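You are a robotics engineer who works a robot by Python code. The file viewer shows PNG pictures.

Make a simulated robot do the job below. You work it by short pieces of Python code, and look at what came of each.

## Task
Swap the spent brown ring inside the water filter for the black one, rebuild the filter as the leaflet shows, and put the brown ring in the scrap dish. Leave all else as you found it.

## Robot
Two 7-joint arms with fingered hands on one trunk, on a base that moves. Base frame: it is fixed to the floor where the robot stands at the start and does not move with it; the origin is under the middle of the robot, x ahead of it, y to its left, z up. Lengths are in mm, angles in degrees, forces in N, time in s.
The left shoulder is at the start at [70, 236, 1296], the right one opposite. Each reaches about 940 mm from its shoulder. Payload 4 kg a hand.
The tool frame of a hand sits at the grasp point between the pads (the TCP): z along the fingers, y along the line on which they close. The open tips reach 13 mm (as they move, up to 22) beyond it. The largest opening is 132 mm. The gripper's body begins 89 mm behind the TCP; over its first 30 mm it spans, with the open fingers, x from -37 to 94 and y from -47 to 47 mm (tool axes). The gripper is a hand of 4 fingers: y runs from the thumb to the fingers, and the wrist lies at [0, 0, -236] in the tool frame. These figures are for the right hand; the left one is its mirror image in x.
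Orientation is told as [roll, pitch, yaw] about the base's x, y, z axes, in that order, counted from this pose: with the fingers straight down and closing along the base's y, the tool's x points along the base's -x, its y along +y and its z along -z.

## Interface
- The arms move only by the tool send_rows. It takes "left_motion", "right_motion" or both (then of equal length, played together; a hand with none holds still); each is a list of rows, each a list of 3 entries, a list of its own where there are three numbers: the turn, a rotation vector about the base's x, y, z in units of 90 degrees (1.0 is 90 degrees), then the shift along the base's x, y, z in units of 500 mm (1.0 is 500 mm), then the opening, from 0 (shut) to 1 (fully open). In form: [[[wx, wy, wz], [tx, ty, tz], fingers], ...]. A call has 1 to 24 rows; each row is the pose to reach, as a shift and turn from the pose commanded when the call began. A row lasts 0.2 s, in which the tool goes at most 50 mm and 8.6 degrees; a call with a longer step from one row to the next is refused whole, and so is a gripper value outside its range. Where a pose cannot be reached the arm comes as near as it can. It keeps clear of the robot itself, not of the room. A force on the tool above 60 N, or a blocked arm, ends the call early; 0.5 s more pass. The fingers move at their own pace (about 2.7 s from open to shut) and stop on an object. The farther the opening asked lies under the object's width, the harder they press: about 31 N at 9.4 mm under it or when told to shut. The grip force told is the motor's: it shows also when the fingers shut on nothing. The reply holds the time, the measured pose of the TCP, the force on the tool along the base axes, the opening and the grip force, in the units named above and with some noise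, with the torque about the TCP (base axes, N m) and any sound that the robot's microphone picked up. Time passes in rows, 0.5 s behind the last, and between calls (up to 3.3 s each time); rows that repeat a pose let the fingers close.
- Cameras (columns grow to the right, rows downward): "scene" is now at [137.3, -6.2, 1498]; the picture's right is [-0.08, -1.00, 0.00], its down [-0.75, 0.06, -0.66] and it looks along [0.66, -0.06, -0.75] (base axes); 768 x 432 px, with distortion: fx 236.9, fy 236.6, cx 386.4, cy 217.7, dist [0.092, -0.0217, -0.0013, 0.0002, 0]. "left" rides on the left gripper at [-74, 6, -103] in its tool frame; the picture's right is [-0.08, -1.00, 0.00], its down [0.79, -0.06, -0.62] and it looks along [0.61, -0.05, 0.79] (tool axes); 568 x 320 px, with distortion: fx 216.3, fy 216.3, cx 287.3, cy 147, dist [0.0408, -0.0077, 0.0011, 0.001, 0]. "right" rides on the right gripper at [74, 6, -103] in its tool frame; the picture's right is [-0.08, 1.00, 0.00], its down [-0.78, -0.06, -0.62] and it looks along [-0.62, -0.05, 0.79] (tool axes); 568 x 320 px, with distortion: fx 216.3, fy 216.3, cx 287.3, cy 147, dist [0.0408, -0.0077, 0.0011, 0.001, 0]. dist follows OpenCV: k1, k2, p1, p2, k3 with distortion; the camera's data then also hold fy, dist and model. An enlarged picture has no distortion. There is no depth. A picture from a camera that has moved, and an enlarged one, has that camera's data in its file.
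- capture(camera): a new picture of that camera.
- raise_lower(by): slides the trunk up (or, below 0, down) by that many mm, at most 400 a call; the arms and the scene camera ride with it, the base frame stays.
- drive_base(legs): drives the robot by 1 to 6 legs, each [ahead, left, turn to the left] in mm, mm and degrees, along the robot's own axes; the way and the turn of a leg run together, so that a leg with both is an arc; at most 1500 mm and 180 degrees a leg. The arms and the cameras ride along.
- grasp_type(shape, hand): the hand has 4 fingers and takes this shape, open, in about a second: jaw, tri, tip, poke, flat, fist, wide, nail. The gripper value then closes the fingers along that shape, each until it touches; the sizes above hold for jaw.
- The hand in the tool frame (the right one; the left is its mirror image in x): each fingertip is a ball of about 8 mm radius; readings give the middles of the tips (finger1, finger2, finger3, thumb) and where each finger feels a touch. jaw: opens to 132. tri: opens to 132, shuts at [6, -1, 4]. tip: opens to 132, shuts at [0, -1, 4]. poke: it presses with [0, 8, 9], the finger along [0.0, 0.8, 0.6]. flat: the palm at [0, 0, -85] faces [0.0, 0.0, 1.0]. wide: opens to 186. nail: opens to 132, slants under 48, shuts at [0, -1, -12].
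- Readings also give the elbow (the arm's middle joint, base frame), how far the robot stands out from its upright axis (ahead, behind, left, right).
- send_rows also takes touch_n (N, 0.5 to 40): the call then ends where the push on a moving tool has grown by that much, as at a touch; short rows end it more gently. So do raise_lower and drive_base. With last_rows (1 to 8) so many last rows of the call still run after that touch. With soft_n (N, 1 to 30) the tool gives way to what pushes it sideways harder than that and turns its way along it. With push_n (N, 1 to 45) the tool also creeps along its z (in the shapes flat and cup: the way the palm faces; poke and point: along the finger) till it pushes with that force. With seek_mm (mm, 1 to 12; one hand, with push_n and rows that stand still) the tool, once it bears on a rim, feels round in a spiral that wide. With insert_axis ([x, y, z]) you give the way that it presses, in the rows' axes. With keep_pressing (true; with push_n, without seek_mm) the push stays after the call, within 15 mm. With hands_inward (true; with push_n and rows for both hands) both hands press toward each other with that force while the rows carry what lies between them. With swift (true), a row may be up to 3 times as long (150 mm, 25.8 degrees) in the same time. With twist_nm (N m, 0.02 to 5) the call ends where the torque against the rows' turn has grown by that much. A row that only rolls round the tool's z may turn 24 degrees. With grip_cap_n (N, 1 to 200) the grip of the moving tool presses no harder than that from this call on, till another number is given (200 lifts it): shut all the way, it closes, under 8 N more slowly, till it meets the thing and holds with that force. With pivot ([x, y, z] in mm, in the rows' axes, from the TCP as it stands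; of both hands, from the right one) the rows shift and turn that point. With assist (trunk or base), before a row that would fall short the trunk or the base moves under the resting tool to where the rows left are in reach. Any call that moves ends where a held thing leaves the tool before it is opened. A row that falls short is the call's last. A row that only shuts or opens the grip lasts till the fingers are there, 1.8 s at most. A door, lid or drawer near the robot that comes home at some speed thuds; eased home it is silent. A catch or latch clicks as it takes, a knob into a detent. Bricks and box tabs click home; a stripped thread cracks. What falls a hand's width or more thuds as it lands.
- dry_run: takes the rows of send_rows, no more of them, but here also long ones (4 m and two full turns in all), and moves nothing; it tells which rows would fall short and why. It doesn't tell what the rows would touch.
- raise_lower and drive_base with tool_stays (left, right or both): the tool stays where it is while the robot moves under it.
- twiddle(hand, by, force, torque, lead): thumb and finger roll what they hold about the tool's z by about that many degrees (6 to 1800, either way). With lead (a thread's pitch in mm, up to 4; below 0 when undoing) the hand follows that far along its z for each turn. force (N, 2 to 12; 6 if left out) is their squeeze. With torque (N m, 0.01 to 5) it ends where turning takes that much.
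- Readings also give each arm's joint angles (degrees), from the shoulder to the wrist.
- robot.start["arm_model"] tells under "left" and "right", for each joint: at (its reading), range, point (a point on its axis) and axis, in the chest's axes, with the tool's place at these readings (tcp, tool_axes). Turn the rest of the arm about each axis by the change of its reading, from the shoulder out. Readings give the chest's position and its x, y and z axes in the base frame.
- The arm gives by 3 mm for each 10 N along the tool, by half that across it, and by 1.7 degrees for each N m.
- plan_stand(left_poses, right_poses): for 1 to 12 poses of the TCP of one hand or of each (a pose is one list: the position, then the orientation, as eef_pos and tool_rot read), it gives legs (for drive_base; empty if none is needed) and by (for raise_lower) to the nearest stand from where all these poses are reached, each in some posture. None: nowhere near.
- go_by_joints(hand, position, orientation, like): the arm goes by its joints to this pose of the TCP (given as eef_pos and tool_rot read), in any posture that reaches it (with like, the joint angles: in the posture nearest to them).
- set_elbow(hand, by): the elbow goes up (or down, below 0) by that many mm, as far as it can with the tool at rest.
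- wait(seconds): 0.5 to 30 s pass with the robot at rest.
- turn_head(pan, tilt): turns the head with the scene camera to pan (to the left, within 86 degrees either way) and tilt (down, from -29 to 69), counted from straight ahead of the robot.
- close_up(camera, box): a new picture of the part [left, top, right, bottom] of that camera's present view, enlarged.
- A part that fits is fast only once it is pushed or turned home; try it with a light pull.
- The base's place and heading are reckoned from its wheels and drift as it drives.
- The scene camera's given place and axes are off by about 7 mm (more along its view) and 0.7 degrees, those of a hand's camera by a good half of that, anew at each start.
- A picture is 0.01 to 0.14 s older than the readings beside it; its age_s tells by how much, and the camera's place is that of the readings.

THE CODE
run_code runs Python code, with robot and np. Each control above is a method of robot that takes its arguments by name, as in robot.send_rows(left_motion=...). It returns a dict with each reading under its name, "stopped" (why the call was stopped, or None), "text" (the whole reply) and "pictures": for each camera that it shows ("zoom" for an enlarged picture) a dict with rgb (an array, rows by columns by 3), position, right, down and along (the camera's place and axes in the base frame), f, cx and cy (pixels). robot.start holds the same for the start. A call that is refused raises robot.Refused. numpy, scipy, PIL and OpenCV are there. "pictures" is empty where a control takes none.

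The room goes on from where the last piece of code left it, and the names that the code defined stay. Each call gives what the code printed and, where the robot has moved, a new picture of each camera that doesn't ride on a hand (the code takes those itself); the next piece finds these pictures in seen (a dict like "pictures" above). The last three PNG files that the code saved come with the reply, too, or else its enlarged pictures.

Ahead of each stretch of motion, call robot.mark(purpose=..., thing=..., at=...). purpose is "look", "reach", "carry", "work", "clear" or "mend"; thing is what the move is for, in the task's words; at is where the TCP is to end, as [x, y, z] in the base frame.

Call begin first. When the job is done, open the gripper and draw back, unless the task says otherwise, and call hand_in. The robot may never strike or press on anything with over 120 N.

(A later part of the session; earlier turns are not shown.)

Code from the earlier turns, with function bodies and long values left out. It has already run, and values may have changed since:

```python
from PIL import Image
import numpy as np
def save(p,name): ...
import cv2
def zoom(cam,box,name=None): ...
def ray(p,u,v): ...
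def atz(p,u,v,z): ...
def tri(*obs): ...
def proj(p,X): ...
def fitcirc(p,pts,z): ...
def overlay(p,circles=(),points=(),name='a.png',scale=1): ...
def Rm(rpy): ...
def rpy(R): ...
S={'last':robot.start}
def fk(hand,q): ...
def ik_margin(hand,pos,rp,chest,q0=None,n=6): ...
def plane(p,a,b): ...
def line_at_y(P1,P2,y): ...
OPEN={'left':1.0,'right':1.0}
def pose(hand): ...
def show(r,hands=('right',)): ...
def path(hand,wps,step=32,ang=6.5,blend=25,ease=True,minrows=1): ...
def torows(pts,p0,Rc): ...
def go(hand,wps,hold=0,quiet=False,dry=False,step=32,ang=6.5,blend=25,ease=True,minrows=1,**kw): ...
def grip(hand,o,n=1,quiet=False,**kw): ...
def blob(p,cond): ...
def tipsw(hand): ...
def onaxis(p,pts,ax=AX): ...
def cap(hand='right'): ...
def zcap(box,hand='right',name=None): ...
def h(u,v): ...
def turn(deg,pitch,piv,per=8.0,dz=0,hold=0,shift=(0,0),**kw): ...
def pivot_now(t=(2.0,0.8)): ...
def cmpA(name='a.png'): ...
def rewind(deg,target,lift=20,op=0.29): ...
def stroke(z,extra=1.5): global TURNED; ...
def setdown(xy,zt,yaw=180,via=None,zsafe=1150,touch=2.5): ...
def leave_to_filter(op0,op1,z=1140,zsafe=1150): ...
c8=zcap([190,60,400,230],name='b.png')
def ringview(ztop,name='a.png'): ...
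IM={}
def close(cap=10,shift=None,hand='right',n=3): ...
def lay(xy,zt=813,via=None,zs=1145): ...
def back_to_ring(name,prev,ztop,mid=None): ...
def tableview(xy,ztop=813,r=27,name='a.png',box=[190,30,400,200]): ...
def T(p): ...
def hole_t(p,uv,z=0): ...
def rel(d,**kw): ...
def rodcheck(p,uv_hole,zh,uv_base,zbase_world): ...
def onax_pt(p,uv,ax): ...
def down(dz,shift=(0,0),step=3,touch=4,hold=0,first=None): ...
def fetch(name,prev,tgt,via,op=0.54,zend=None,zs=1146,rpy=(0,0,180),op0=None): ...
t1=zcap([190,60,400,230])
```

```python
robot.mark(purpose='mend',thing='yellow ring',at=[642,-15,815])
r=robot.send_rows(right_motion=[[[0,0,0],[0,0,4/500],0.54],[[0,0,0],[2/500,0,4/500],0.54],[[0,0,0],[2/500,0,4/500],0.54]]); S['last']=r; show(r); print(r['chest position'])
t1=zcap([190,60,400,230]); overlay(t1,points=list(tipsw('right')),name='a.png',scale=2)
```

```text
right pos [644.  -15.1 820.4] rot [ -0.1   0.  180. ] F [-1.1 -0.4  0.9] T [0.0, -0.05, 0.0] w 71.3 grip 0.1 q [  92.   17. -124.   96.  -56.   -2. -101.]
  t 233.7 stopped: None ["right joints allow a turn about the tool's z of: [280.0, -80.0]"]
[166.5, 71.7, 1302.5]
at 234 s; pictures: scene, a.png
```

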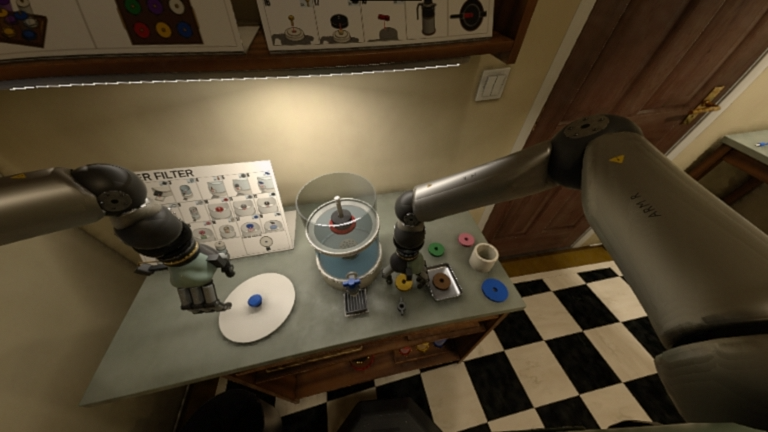

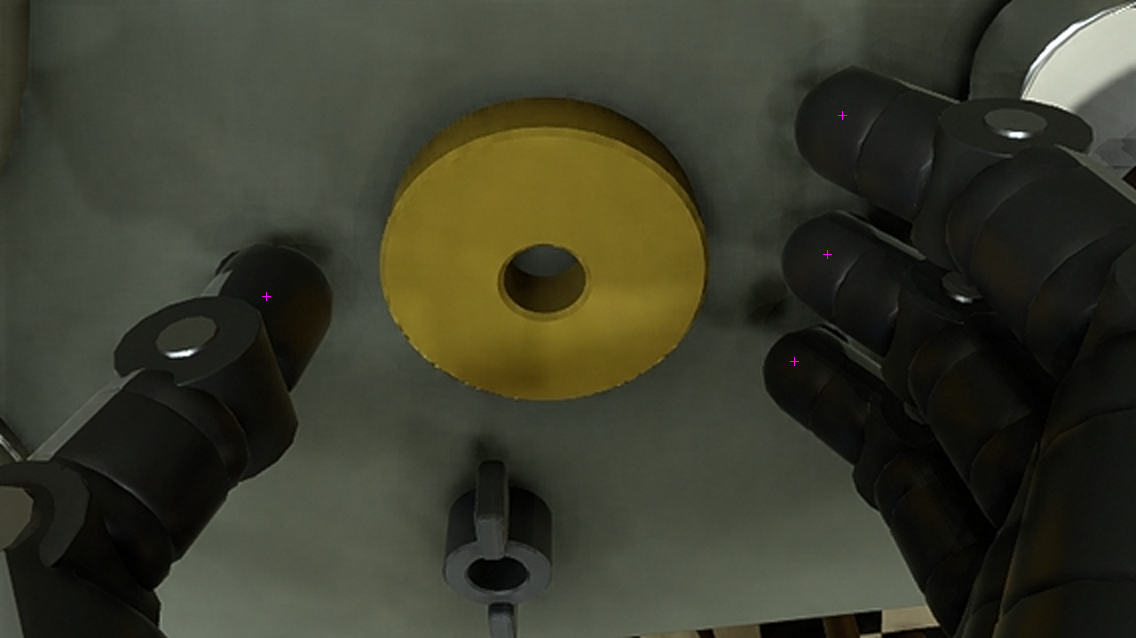

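```python
hl=hole_t(t1,h(544,281),6); print(hl)
robot.mark(purpose='reach',thing='yellow ring',at=[644,-15,815])
d=np.array([hl[0]+1.2,-(hl[1]-0.6),-4.8]); print(d)
r=robot.send_rows(right_motion=[[[0,0,0],list(d*f/500),0.52] for f in (0.6,1.0)]); S['last']=r; OPEN['right']=0.52
close(10,n=4)
IM['y']=zcap([190,60,400,230],name='a.png')
def big(p,name): Image.fromarray(cv2.resize(np.asarray(p['rgb']).astype(np.uint8),None,fx=2,fy=2,interpolation=cv2.INTER_CUBIC)).save(name)
def to_rod(name,via,zend,z=1121,xy=(732.2,152.5)):
    robot.mark(purpose='carry',thing=name,at=[xy[0],xy[1],zend])
    p=pose('right')[0]
    go('right',[(p+[0,0,70],None)]+[(v,[0,0,180]) for v in via]+[([xy[0],xy[1],z+20],[0,0,180]),([xy[0],xy[1],z],None)],blend=18,step=32,hold=2)
    c=zcap([190,60,400,230]); big(c,'b.png'); s=zoom('scene',[315,172,365,228],'c.png'); return c,s
cy,sy=to_rod('yellow ring',[[645,-18,1110],[680,60,1150]],1044)
```

```text
[-2.1  0.6  6. ]
[-0.9  0.  -4.8]
right pos [642.5 -13.9 816. ] rot [ -0.1   0.  180. ] F [0.1 1.2 0.7] T [-0.03, 0.0, 0.03] w 42.4 grip 9.8 q [  91.   16. -125.   96.  -56.   -3. -101.]
  t 236.5 stopped: None ['left_mean force: [0.04, 0.02, 0.02]', 'right_mean force: [0.13, -0.03, -0.01]', 'right_touch: [[17.9, 16.4, 5.3], [0.1, 25.4, 5.5], [-18.2, 18.4, 5.2], [-1.3, -27.2, 4.0]]', "right joints allow a turn about the tool's z of: [280.0, -80.0]"]
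[[23.1, 22.4, 5.4], [0.7, 30.7, 4.8], [-23.1, 22.6, 4.3], [-0.2, -34.7, 4.1]]
right pos [ 732.4  153.5 1121.4] rot [  0.1   0.2 179.8] F [ 0.6 -1.3 -0.2] T [-0.01, -0.03, -0.02] w 40.9 grip 9.9 q [ 121.  -11. -119.   65.  -71.   42. -104.]
  t 241.6 stopped: None ['left_mean force: [0.3, -0.02, -0.09]', 'right_mean force: [-0.05, -0.13, -0.41]', 'right_touch: [[20.1, 15.8, 4.8], [-0.8, 25.1, 5.0], [-19.4, 16.7, 5.6], [-0.2, -27.2, 3.4]]', "right joints allow a turn about the tool's z of: [280.0, -90.0]"]
at 242 s; pictures: scene, a.png, b.png, c.png
```

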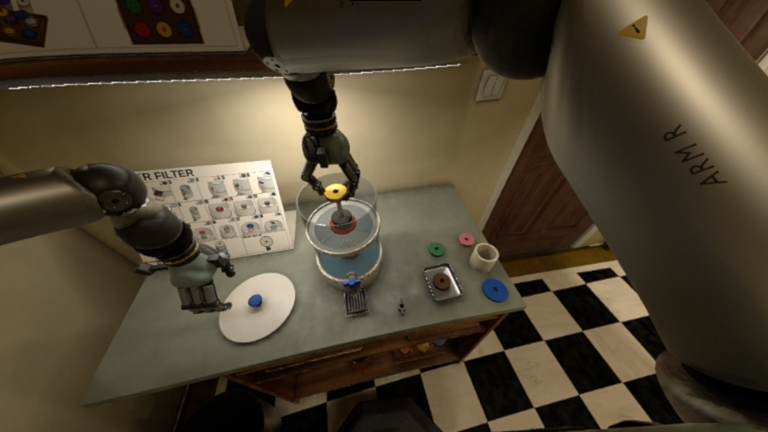

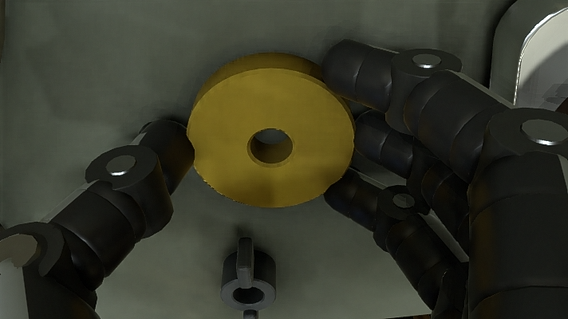

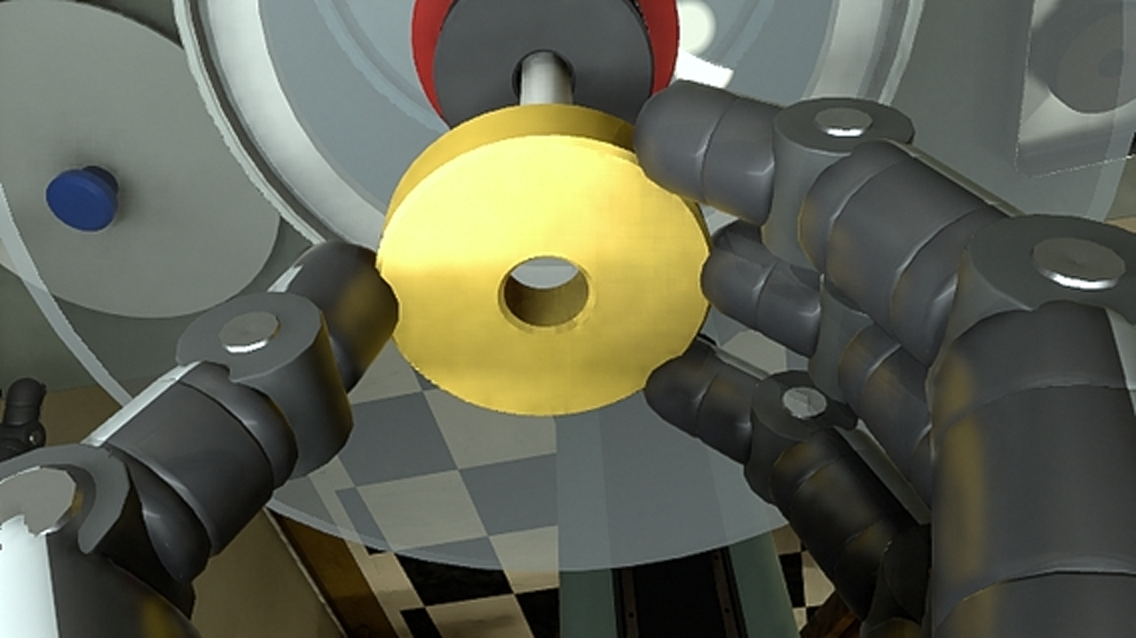

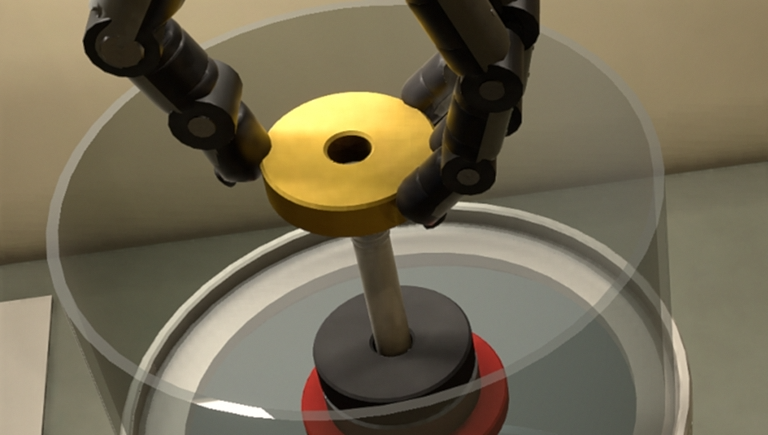

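```python
d=rodcheck(cy,h(546,294),1.2,h(547,78),1030.5)
print('scene: rod base',atz(sy,392,344,1026.5),'hole',atz(sy,347.5,147,1121.4-1.2-4))
def thread_on(d,zland,step=2.5):
    z0=pose('right')[0][2]
    r=down(z0-1092,tuple(d),step=step,first=1.0,touch=4,hold=2)
    return r
r=thread_on(d+[-0.3,0],1045)
zcap([268,122,308,152],name='a.png');
```

```text
hole [-1.3  0.9  1.2] rod base [-1.1  1.6 90.9]  world shift needed [ 0.5 -0.9]
scene: rod base [ 733.5  151.9 1026.5] hole [ 736.   153.2 1116.2]
right pos [ 732.7  152.  1091.6] rot [  0.1   0.2 179.8] F [ 0.7  0.1 -0.3] T [0.01, 0.01, 0.04] w 40.8 grip 10.0 q [ 118.  -10. -119.   67.  -69.   38. -102.]
  t 244.8 stopped: None ['left_mean force: [0.48, -0.2, 0.01]', 'right_mean force: [0.15, 0.23, -0.61]', 'right_touch: [[20.2, 15.7, 4.9], [0.3, 25.1, 5.1], [-18.9, 17.1, 4.7], [0.0, -27.0, 3.4]]', "right joints allow a turn about the tool's z of: [280.0, -90.0]"]
at 245 s; pictures: scene, a.png
```

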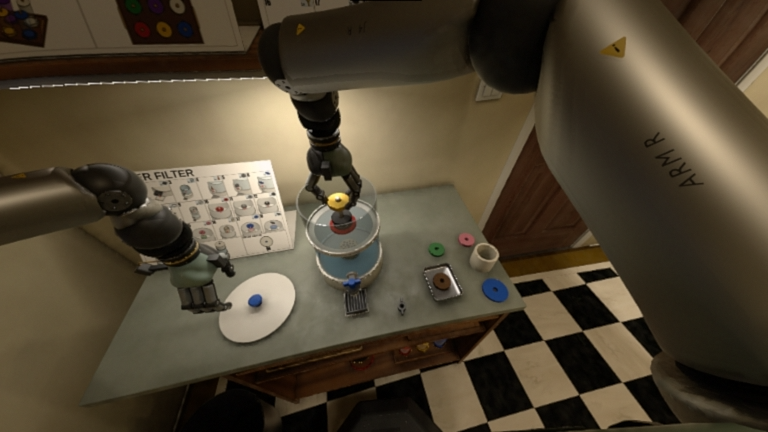

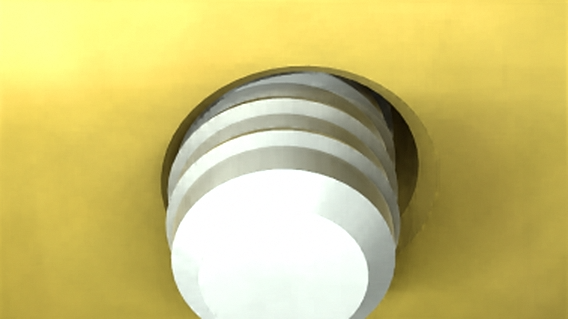

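```python
r=down(53,(0,0.3),step=4.5,touch=4)
print('landed',pose('right')[0])
if r['stopped'] and pose('right')[0][2]<1048:
    fetch('green ring','yellow ring',[755.2,-141.5,815],[[742,-20,1143],[755,-141,1040]],zend=830)
    t2=zcap([190,60,400,230]); overlay(t2,points=list(tipsw('right')),name='a.png',scale=2); s11=zoom('scene',[315,183,365,235],'b.png')
```

```text
right pos [ 732.6  152.1 1046.7] rot [  0.2   0.2 179.8] F [-0.6 -0.2  0. ] T [-0.01, -0.02, 0.01] w 40.7 grip 9.9 q [ 114.  -10. -120.   68.  -66.   34. -101.]
  t 247.8 stopped: stopped in row 12 (right hand): the force on the tool changed by as much as was asked; the commanded pose now lies on the row's line, as far along as the tool got ['right_touch: [[20.3, 15.8, 5.0], [1.0, 24.9, 5.3], [-19.1, 16.8, 5.3], [0.4, -27.1, 2.9]]', "right joints allow a turn about the tool's z of: [280.0, -90.0]", "stopped in row 12 (right hand): the force on the tool changed by as much as was asked; the commanded pose now lies on the row's line, as far along as the tool got"]
landed [ 732.6  152.1 1046.7]
right pos [ 755.6 -141.2  831.1] rot [   0.2    0.  -179.6] F [-0.2  0.6 -0.1] T [-0.01, 0.0, 0.0] w 72.0 grip 0.0 q [  92.   25. -126.   76.  -56.   10. -127.]
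  t 254.8 stopped: None ["right joints allow a turn about the tool's z of: [310.0, -50.0]"]
at 255 s; pictures: scene, a.png, b.png
```

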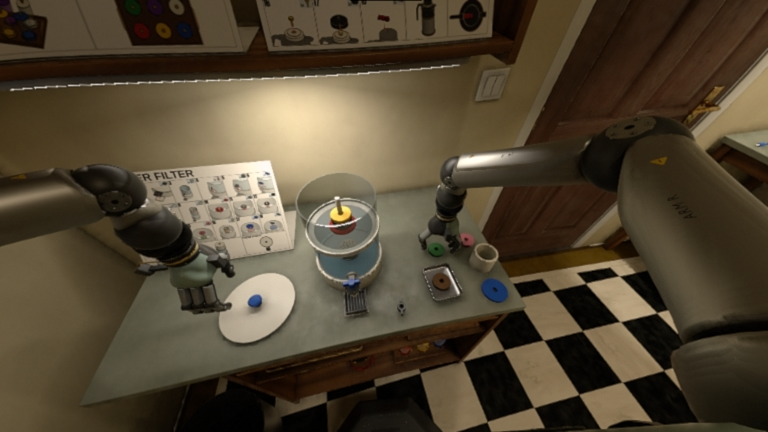

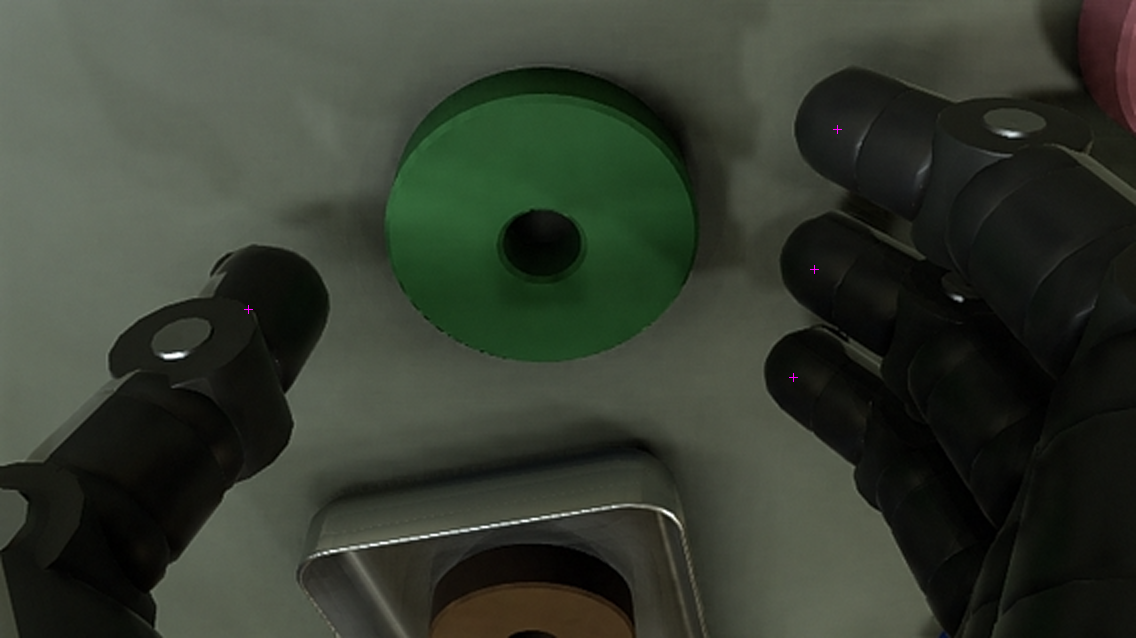

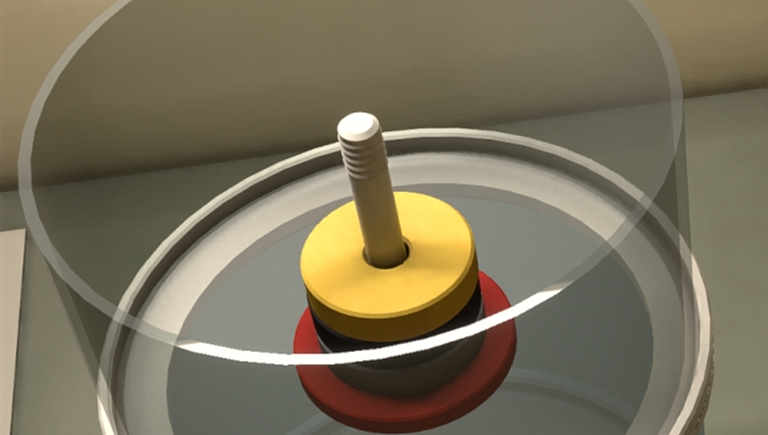

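```python
def ringfit(p,pts,r0=26.7):
    zs=np.arange(-10,60,0.25); z=zs[np.argmin([abs(fitcirc(T(p),pts,z)[1]-r0) for z in zs])]
    c,r,e=fitcirc(T(p),pts,z); return np.r_[c,z],e
c,e=ringfit(t2,[h(386,228),h(697,224),h(543,361),h(430,323),h(655,320)]); print(c,e,hole_t(t2,h(542,245),16.3))
def settle_grip(hl,dz,op=0.52,cap_n=10,ref=(-1.2,0.6)):
    d=np.array([hl[0]-ref[0],-(hl[1]-ref[1]),-dz]); print('move',d)
    r=robot.send_rows(right_motion=[[[0,0,0],list(d*f/500),op] for f in (0.45,0.8,1.0)]); S['last']=r; OPEN['right']=op
    return close(cap_n,n=4)
robot.mark(purpose='reach',thing='green ring',at=[755,-141,816])
settle_grip(hole_t(t2,h(542,245),16.5),15.0)
IM['g']=zcap([190,60,400,230],name='a.png')
cg,sg=to_rod('green ring',[[748,-90,1100],[738,45,1148]],1059)
```

```text
[-1.6  0.2 16.5] 0.19776157187775567 [-1.7  0.3 16.3]
move [ -0.6   0.3 -15. ]
right pos [ 754.2 -142.1  815.4] rot [   0.3    0.  -179.7] F [ 1.2 -1.8  2.9] T [-0.09, -0.02, -0.03] w 42.7 grip 10.4 q [  90.   24. -127.   74.  -54.    9. -127.]
  t 258.0 stopped: None ['left_mean force: [-0.19, -0.13, 0.06]', 'right_mean force: [0.07, -0.56, 2.44]', 'right_touch: [[21.6, 22.2, 11.9], -, [-21.4, 20.4, 11.9], [-1.1, -27.2, 3.9]]', "right joints allow a turn about the tool's z of: [320.0, -50.0]"]
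[[23.3, 24.1, 6.5], [0.3, 33.5, 5.1], [-23.5, 21.8, 5.8], [-0.5, -34.6, 3.7]]
right pos [ 733.5  151.7 1118.4] rot [ -0.4   0.1 179.9] F [ 1.  -0.5 -0.8] T [0.0, -0.02, -0.01] w 41.6 grip 10.5 q [ 120.  -11. -118.   65.  -71.   41. -105.]
  t 263.3 stopped: None ['left_mean force: [0.08, -0.34, -0.1]', 'right_mean force: [-0.17, -0.02, -0.58]', 'right_touch: [[20.7, 17.9, 5.2], [0.0, 24.5, 5.2], [-19.4, 17.1, 4.4], [-1.2, -26.1, 3.3]]', "right joints allow a turn about the tool's z of: [280.0, -90.0]"]
at 263 s; pictures: scene, a.png, b.png, c.png
```

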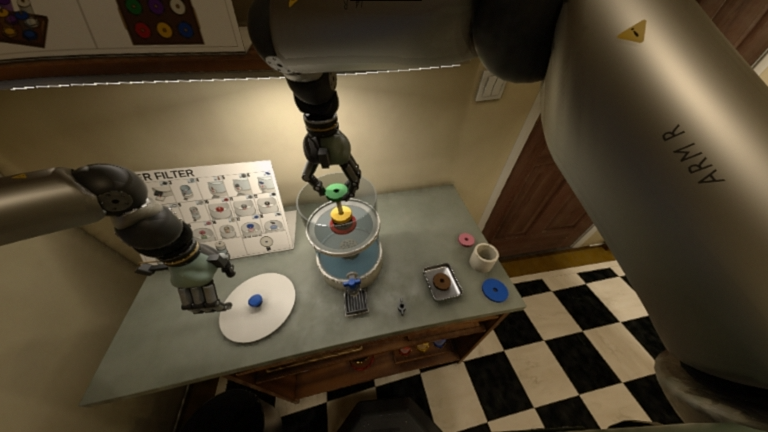

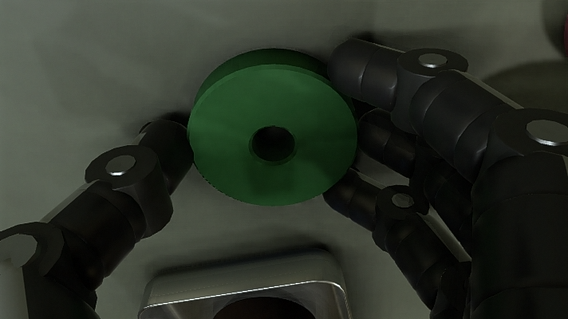

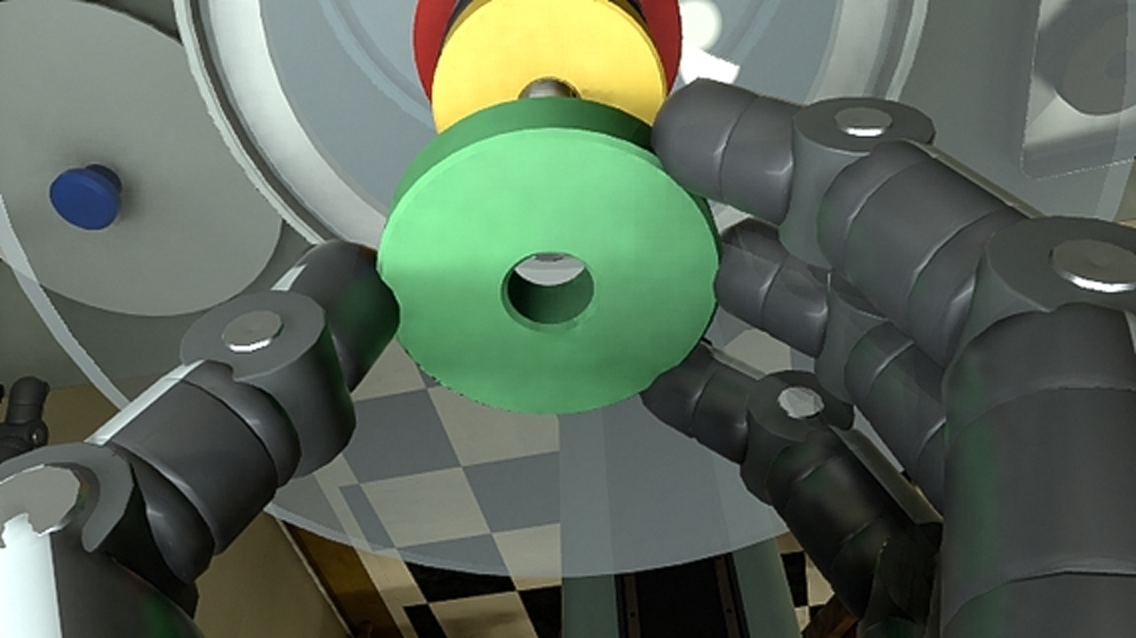

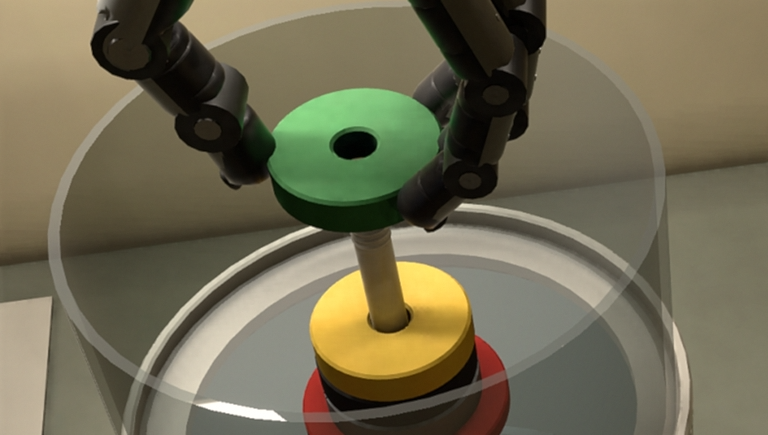

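```python
d=rodcheck(cg,h(548,291),0.3,h(549,106),1043.5)
a=atz(sg,389,319,1039.5); b=atz(sg,353.5,143,1119.5-0.3-4); print('scene',a,b,'shift by scene',(a-b)[:2]+[2.9,0.6])
d2=((a-b)[:2]+[2.9,0.6]+d)/2; print(d2)
r=thread_on(d2,1059)
zcap([268,122,308,152],name='a.png');
```

```text
hole [-0.1  1.3  0.3] rod base [-1.5  2.  74.9]  world shift needed [-1.3 -0.1]
scene [ 733.9  151.2 1039.5] [ 739.5  151.8 1115.2] shift by scene [-2.8 -0. ]
[-2.  -0.1]
right pos [ 731.   153.3 1093.1] rot [ -0.4   0.1 179.9] F [-0.6  0.  -0.1] T [0.02, 0.02, -0.01] w 41.6 grip 9.8 q [ 118.  -10. -118.   67.  -70.   38. -103.]
  t 266.3 stopped: None ['left_mean force: [-0.09, 0.13, -0.2]', 'right_mean force: [0.18, 0.09, -0.71]', 'right_touch: [[20.3, 17.9, 4.9], [1.1, 24.5, 4.5], [-18.7, 16.7, 5.4], [-0.8, -26.8, 2.7]]', "right joints allow a turn about the tool's z of: [280.0, -90.0]"]
at 266 s; pictures: scene, a.png
```

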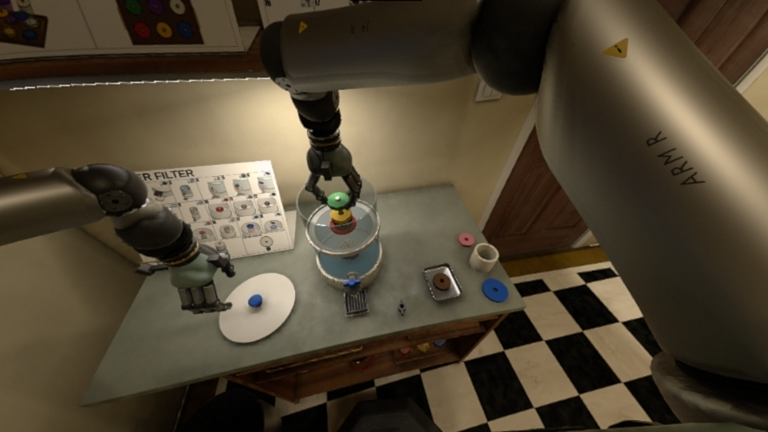

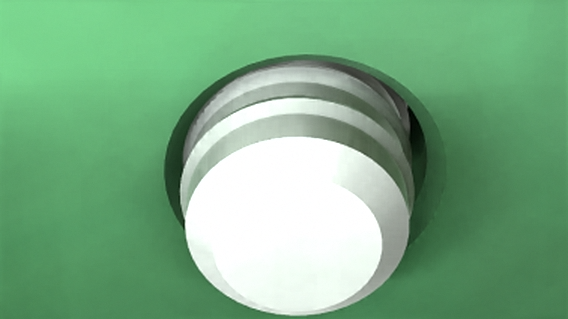

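```python
r=down(42,(0.3,0),step=4.5,touch=4)
print('landed',pose('right')[0])
if r['stopped'] and pose('right')[0][2]<1062:
    fetch('pink ring','green ring',[788,-254,815],[[760,-15,1143],[788,-254,1000]],zend=830)
    t3=zcap([190,60,400,230]); overlay(t3,points=list(tipsw('right')),name='a.png',scale=2); s12=zoom('scene',[315,183,365,235],'b.png')
```

```text
right pos [ 731.   153.3 1056.1] rot [ -0.3   0.1 180. ] F [0.2 0.5 0.8] T [-0.02, 0.0, -0.02] w 41.7 grip 9.9 q [ 114.  -10. -119.   68.  -68.   34. -101.]
  t 268.9 stopped: stopped in row 10 (right hand): the force on the tool changed by as much as was asked; the commanded pose now lies on the row's line, as far along as the tool got ['right_touch: [[19.7, 17.2, 6.1], [1.0, 24.6, 5.1], [-19.2, 15.6, 5.1], [-1.5, -27.5, 2.5]]', "right joints allow a turn about the tool's z of: [280.0, -90.0]", "stopped in row 10 (right hand): the force on the tool changed by as much as was asked; the commanded pose now lies on the row's line, as far along as the tool got"]
landed [ 731.   153.3 1056.1]
right pos [ 788.1 -254.3  831.5] rot [  0.2  -0.1 179.9] F [-0.9  0.7 -0.7] T [-0.02, 0.02, 0.02] w 72.5 grip 0.1 q [  90.   31. -126.   64.  -56.   15. -143.]
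  t 276.3 stopped: None ["right joints allow a turn about the tool's z of: [340.0, -40.0]"]
at 276 s; pictures: scene, a.png, b.png
```

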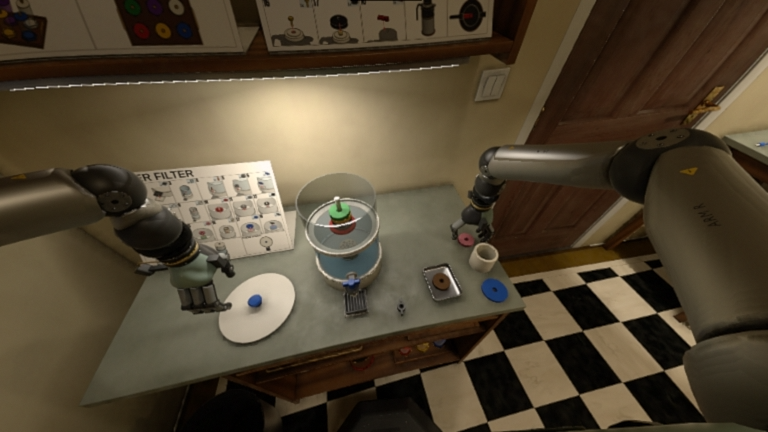

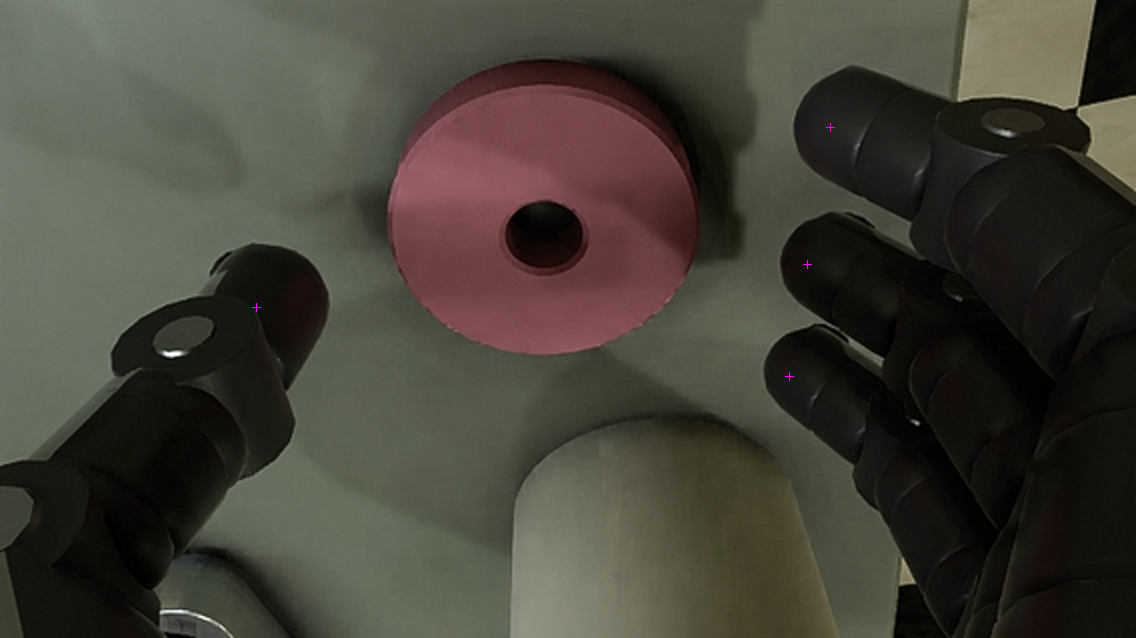

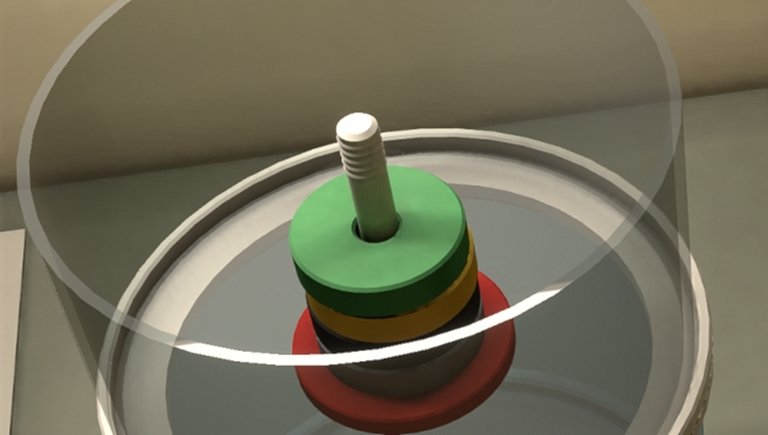

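```python
c,e=ringfit(t3,[h(388,222),h(698,217),h(544,354),h(432,317),h(656,313)]); print(c,e)
robot.mark(purpose='reach',thing='pink ring',at=[789,-254,816])
settle_grip(hole_t(t3,h(544,237),17.2),15.0)
IM['p']=zcap([190,60,400,230],name='a.png')
cp,sp=to_rod('pink ring',[[775,-140,1100],[745,45,1148]],1072,xy=(731.7,152.6))
```

```text
[-0.8  0.4 17.5] 0.27794280653352743
move [  0.5  -0.1 -15. ]
right pos [ 789.5 -254.   816.1] rot [  0.2  -0.1 180. ] F [-0.2  0.5 -0.1] T [0.0, -0.03, 0.01] w 42.8 grip 9.9 q [  88.   30. -127.   62.  -55.   15. -143.]
  t 279.5 stopped: None ['left_mean force: [0.07, -0.06, -0.09]', 'right_mean force: [0.12, -0.06, 0.06]', 'right_touch: [[20.5, 15.0, 5.3], [1.1, 23.4, 5.5], [-18.7, 16.0, 5.8], [-0.8, -28.4, 2.5]]', "right joints allow a turn about the tool's z of: [340.0, -40.0]"]
[[22.7, 21.7, 5.9], [-0.2, 30.9, 4.7], [-22.5, 21.6, 4.6], [-0.4, -35.3, 3.1]]
right pos [ 729.6  152.  1120.9] rot [ -0.1  -0.1 179.8] F [ 0.  -0.5 -0.5] T [0.0, 0.02, 0.05] w 42.0 grip 10.1 q [ 122.  -11. -120.   66.  -69.   43. -103.]
  t 285.2 stopped: None ['left_mean force: [0.13, 0.14, -0.21]', 'right_mean force: [0.1, -0.05, -0.39]', 'right_touch: [[20.0, 16.6, 5.2], [1.2, 24.4, 5.5], [-19.3, 16.1, 4.8], [-1.4, -27.7, 2.3]]', "right joints allow a turn about the tool's z of: [280.0, -90.0]"]
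at 285 s; pictures: scene, a.png, b.png, c.png
```

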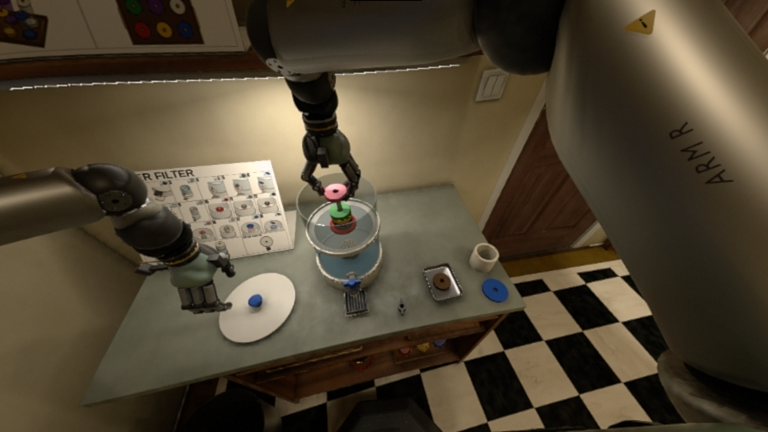

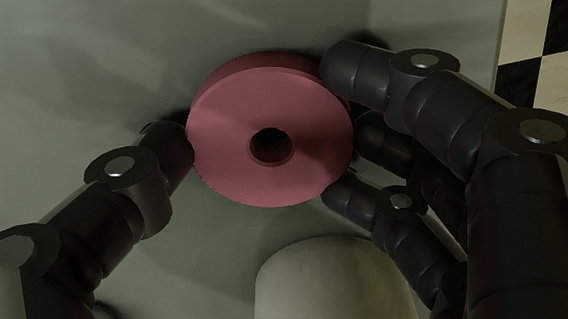

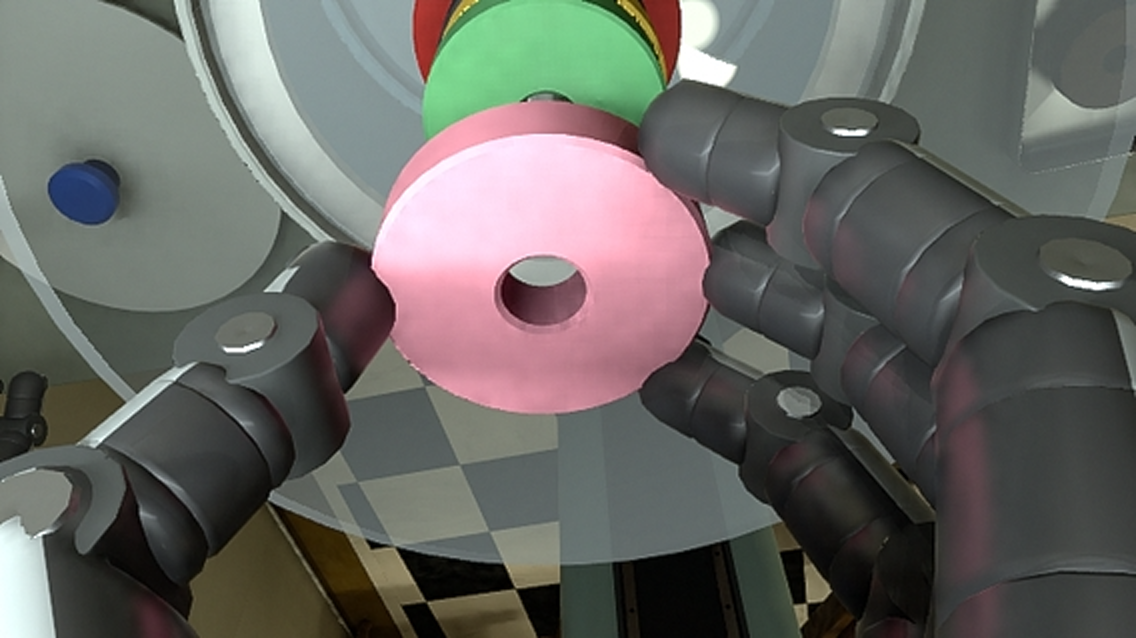

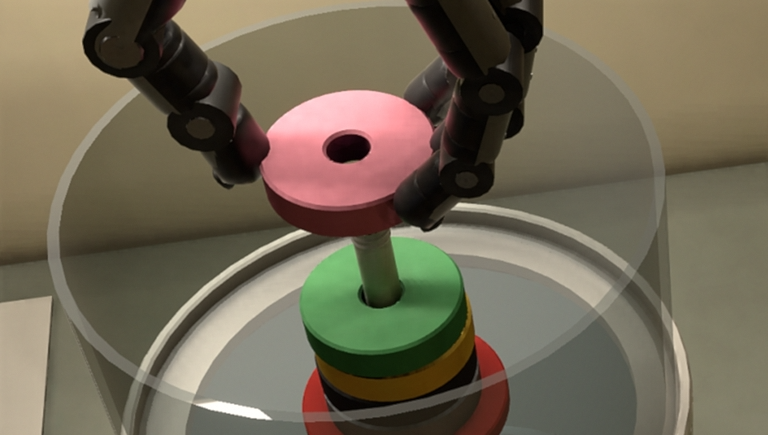

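```python
d=rodcheck(cp,h(542,293),1.2,h(547,123),1056.5)
r=thread_on(np.array([0.3,-0.8]),1072)
if not r['stopped']:
    zcap([268,122,308,152],name='a.png')
    r=down(28,(0,0),step=4,touch=4)
    print('landed',pose('right')[0])
zoom('scene',[305,178,375,238],'b.png');
```

```text
hole [-1.1  0.3  1.2] rod base [-0.9  1.5 64.4]  world shift needed [ 0.  -1.1]
right pos [ 732.2  151.3 1091.9] rot [ -0.1  -0.1 179.9] F [-0.7 -0.2 -0.1] T [-0.01, 0.01, -0.02] w 41.4 grip 9.8 q [ 119.  -10. -120.   68.  -67.   40. -101.]
  t 288.4 stopped: None ['left_mean force: [0.29, -0.25, -0.25]', 'right_mean force: [-0.2, 0.37, -0.34]', 'right_touch: [[19.8, 16.3, 5.9], [0.5, 23.8, 6.1], [-18.2, 16.4, 5.0], [-1.1, -27.2, 2.6]]', "right joints allow a turn about the tool's z of: [280.0, -90.0]"]
right pos [ 730.6  151.9 1070. ] rot [ -0.1  -0.1 179.9] F [-1.3 -0.8 -0.2] T [-0.01, -0.01, -0.02] w 41.8 grip 10.0 q [ 117.  -10. -121.   69.  -66.   37. -100.]
  t 290.4 stopped: stopped in row 7 (right hand): the force on the tool changed by as much as was asked; the commanded pose now lies on the row's line, as far along as the tool got ['right_touch: [[19.7, 16.1, 6.0], [0.8, 23.7, 3.2], [-18.7, 16.0, 4.6], [-1.5, -27.1, 4.1]]', "right joints allow a turn about the tool's z of: [280.0, -90.0]", "stopped in row 7 (right hand): the force on the tool changed by as much as was asked; the commanded pose now lies on the row's line, as far along as the tool got"]
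landed [ 730.6  151.9 1070. ]
at 290 s; pictures: scene, a.png, b.png
```

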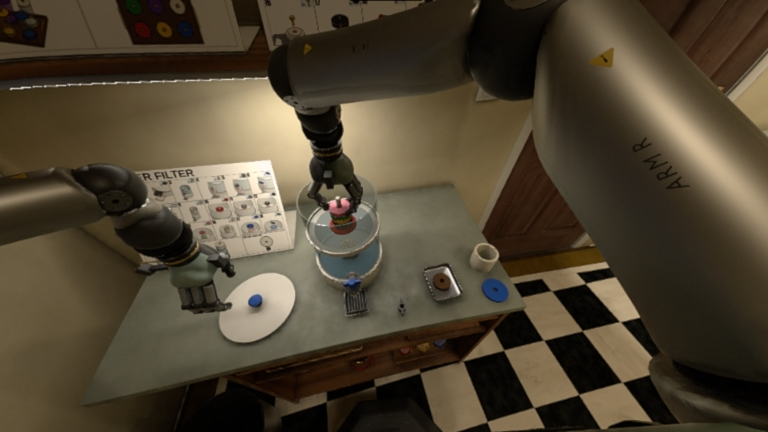

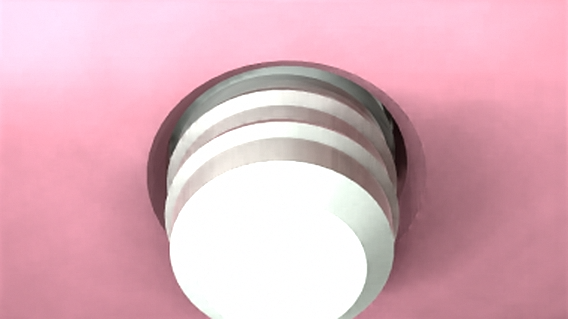

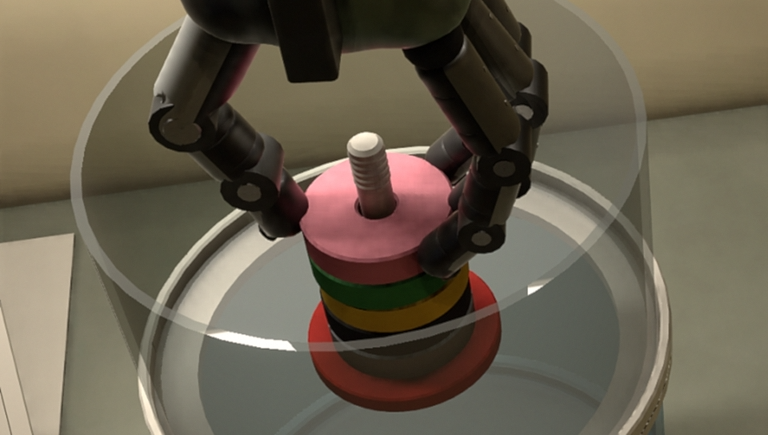

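```python
fetch('shell','pink ring',[696.5,-272.4,847],[[720,-15,1143],[697,-272,1000]],op=0.66,op0=0.54,zend=848)
t4=zcap([190,60,400,230]); overlay(t4,points=list(tipsw('right')),name='a.png',scale=2); s13=zoom('scene',[315,183,365,235],'b.png')
```

```text
right pos [ 696.5 -273.5  849. ] rot [ -0.2  -0.1 179.8] F [-0.7 -0.1 -0.4] T [-0.01, -0.01, -0.02] w 83.8 grip 0.1 q [  96.   48. -125.   90.  -59.    4. -137.]
  t 297.5 stopped: None ["right joints allow a turn about the tool's z of: [320.0, -40.0]"]
at 298 s; pictures: scene, a.png, b.png
```

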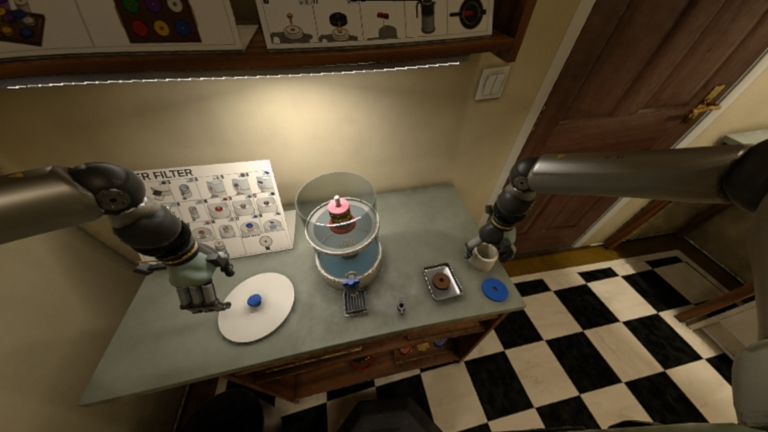

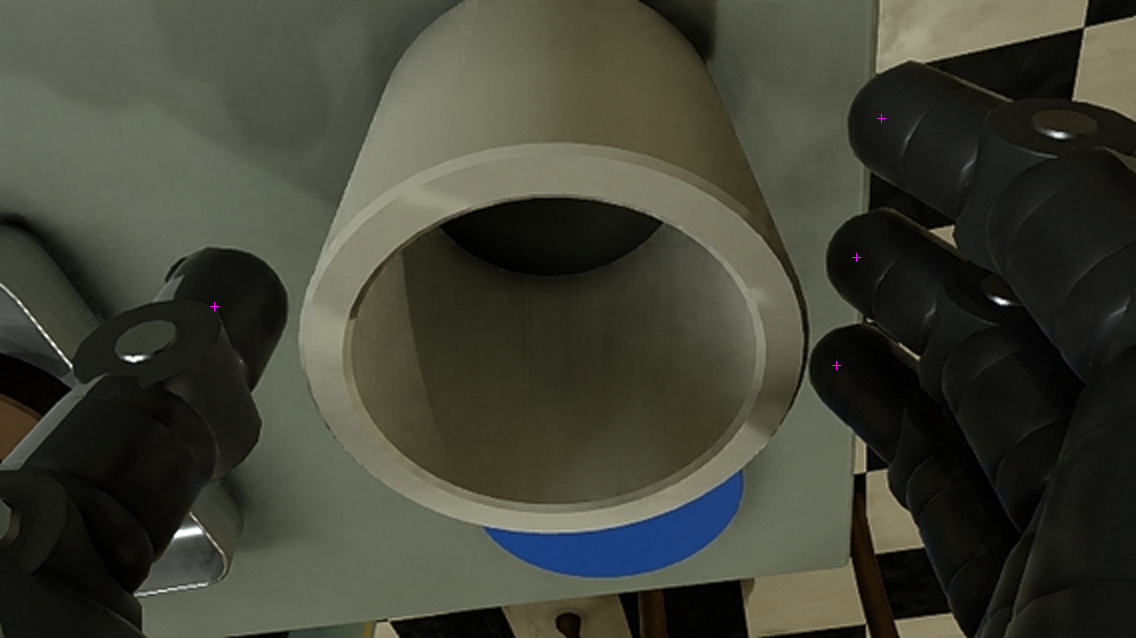

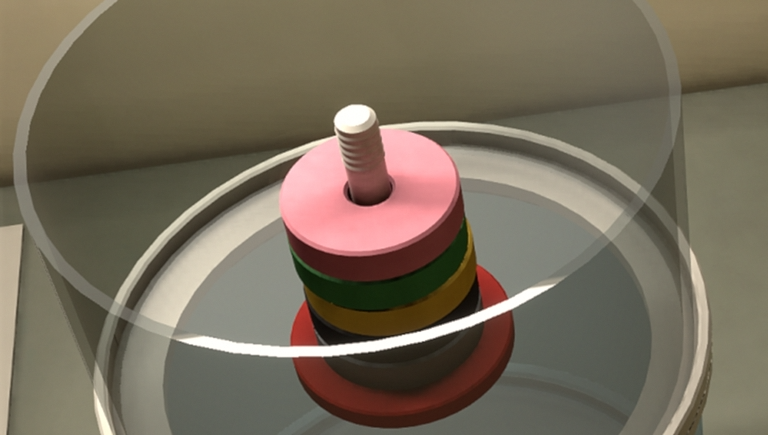

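```python
close(10,(0,0.8,-1.2),n=4)
IM['s']=zcap([190,60,400,230],name='a.png')
robot.mark(purpose='carry',thing='shell',at=[732,153,1051])
p=pose('right')[0]
go('right',[(p+[0,0,100],None),([705,-130,1140],[0,0,180]),([718,10,1174],None),([732,152.6,1172],None),([732,152.6,1127],None)],blend=15,step=30,hold=2)
cs=zcap([190,60,400,230]); ss=zoom('scene',[305,178,375,238],'c.png')
Image.fromarray(np.vstack([c8['rgb'],cs['rgb']]).astype(np.uint8)).save('b.png')
```

```text
right pos [ 695.8 -273.3  846.9] rot [ -0.2  -0.1 179.8] F [-0.4  1.1  0.8] T [0.02, 0.04, 0.0] w 59.2 grip 10.5 q [  95.   47. -125.   90.  -58.    3. -137.]
  t 300.0 stopped: None ['left_mean force: [-0.06, 0.07, -0.23]', 'right_mean force: [0.13, -0.09, -0.06]', 'right_touch: [[19.5, 28.4, 5.1], [-0.1, 34.9, 5.0], [-20.1, 27.7, 5.1], [-0.5, -34.6, 3.5]]', "right joints allow a turn about the tool's z of: [320.0, -40.0]"]
[[23.1, 33.1, 4.8], [0.5, 40.2, 4.6], [-22.3, 32.9, 6.0], [-0.1, -42.1, 4.2]]
right pos [ 733.1  153.8 1128.1] rot [   0.3    0.1 -179.8] F [ 0.1  1.1 -1.4] T [0.01, 0.02, 0.03] w 58.3 grip 9.9 q [ 122.  -12. -120.   64.  -70.   44. -105.]
  t 306.5 stopped: None ['left_mean force: [0.23, -0.12, -0.26]', 'right_mean force: [0.13, 0.4, -1.48]', 'right_touch: [[19.1, 27.4, 4.7], [-0.8, 33.0, 5.3], [-20.8, 26.5, 6.1], [-1.0, -34.8, 3.9]]', "right joints allow a turn about the tool's z of: [280.0, -90.0]"]
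at 307 s; pictures: scene, a.png, c.png, b.png
```

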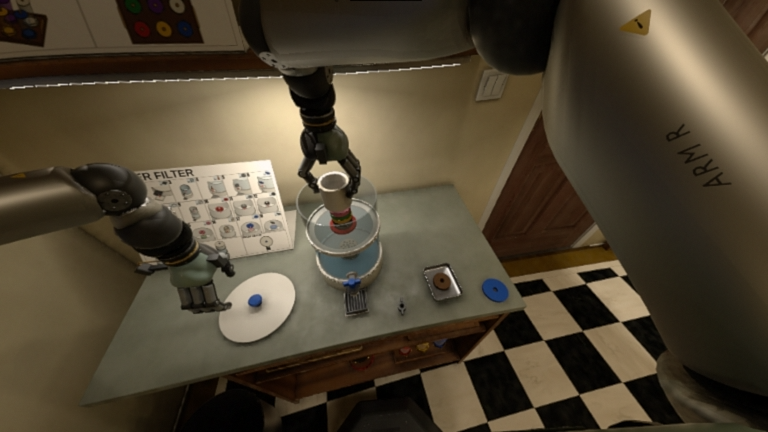

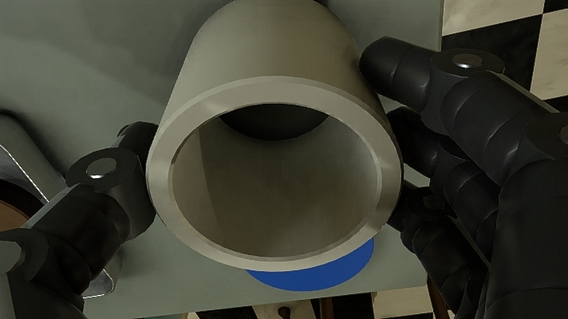

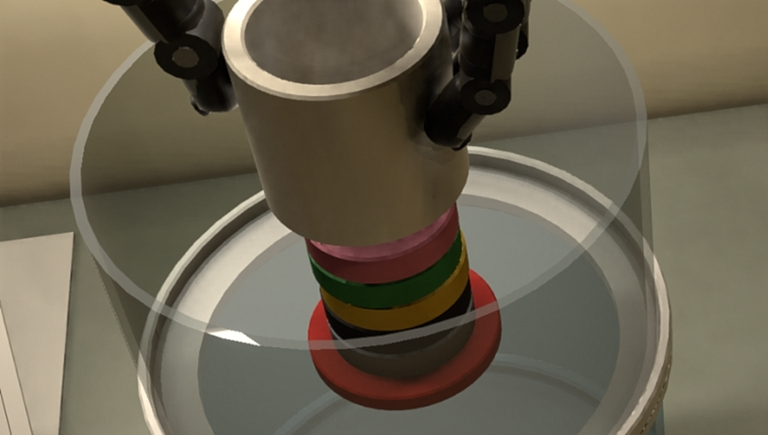

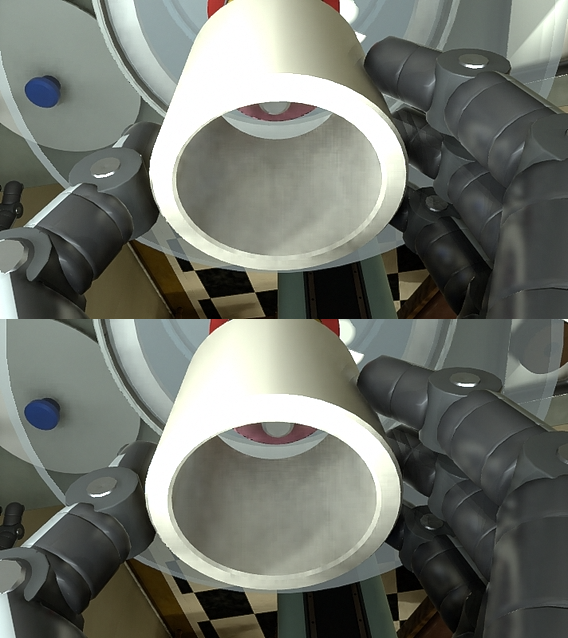

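```python
zz=zcap([255,100,325,140]); big(zz,'a.png'); print(zz['f'])
```

```text
1727.4
at 307 s; pictures: a.png
```

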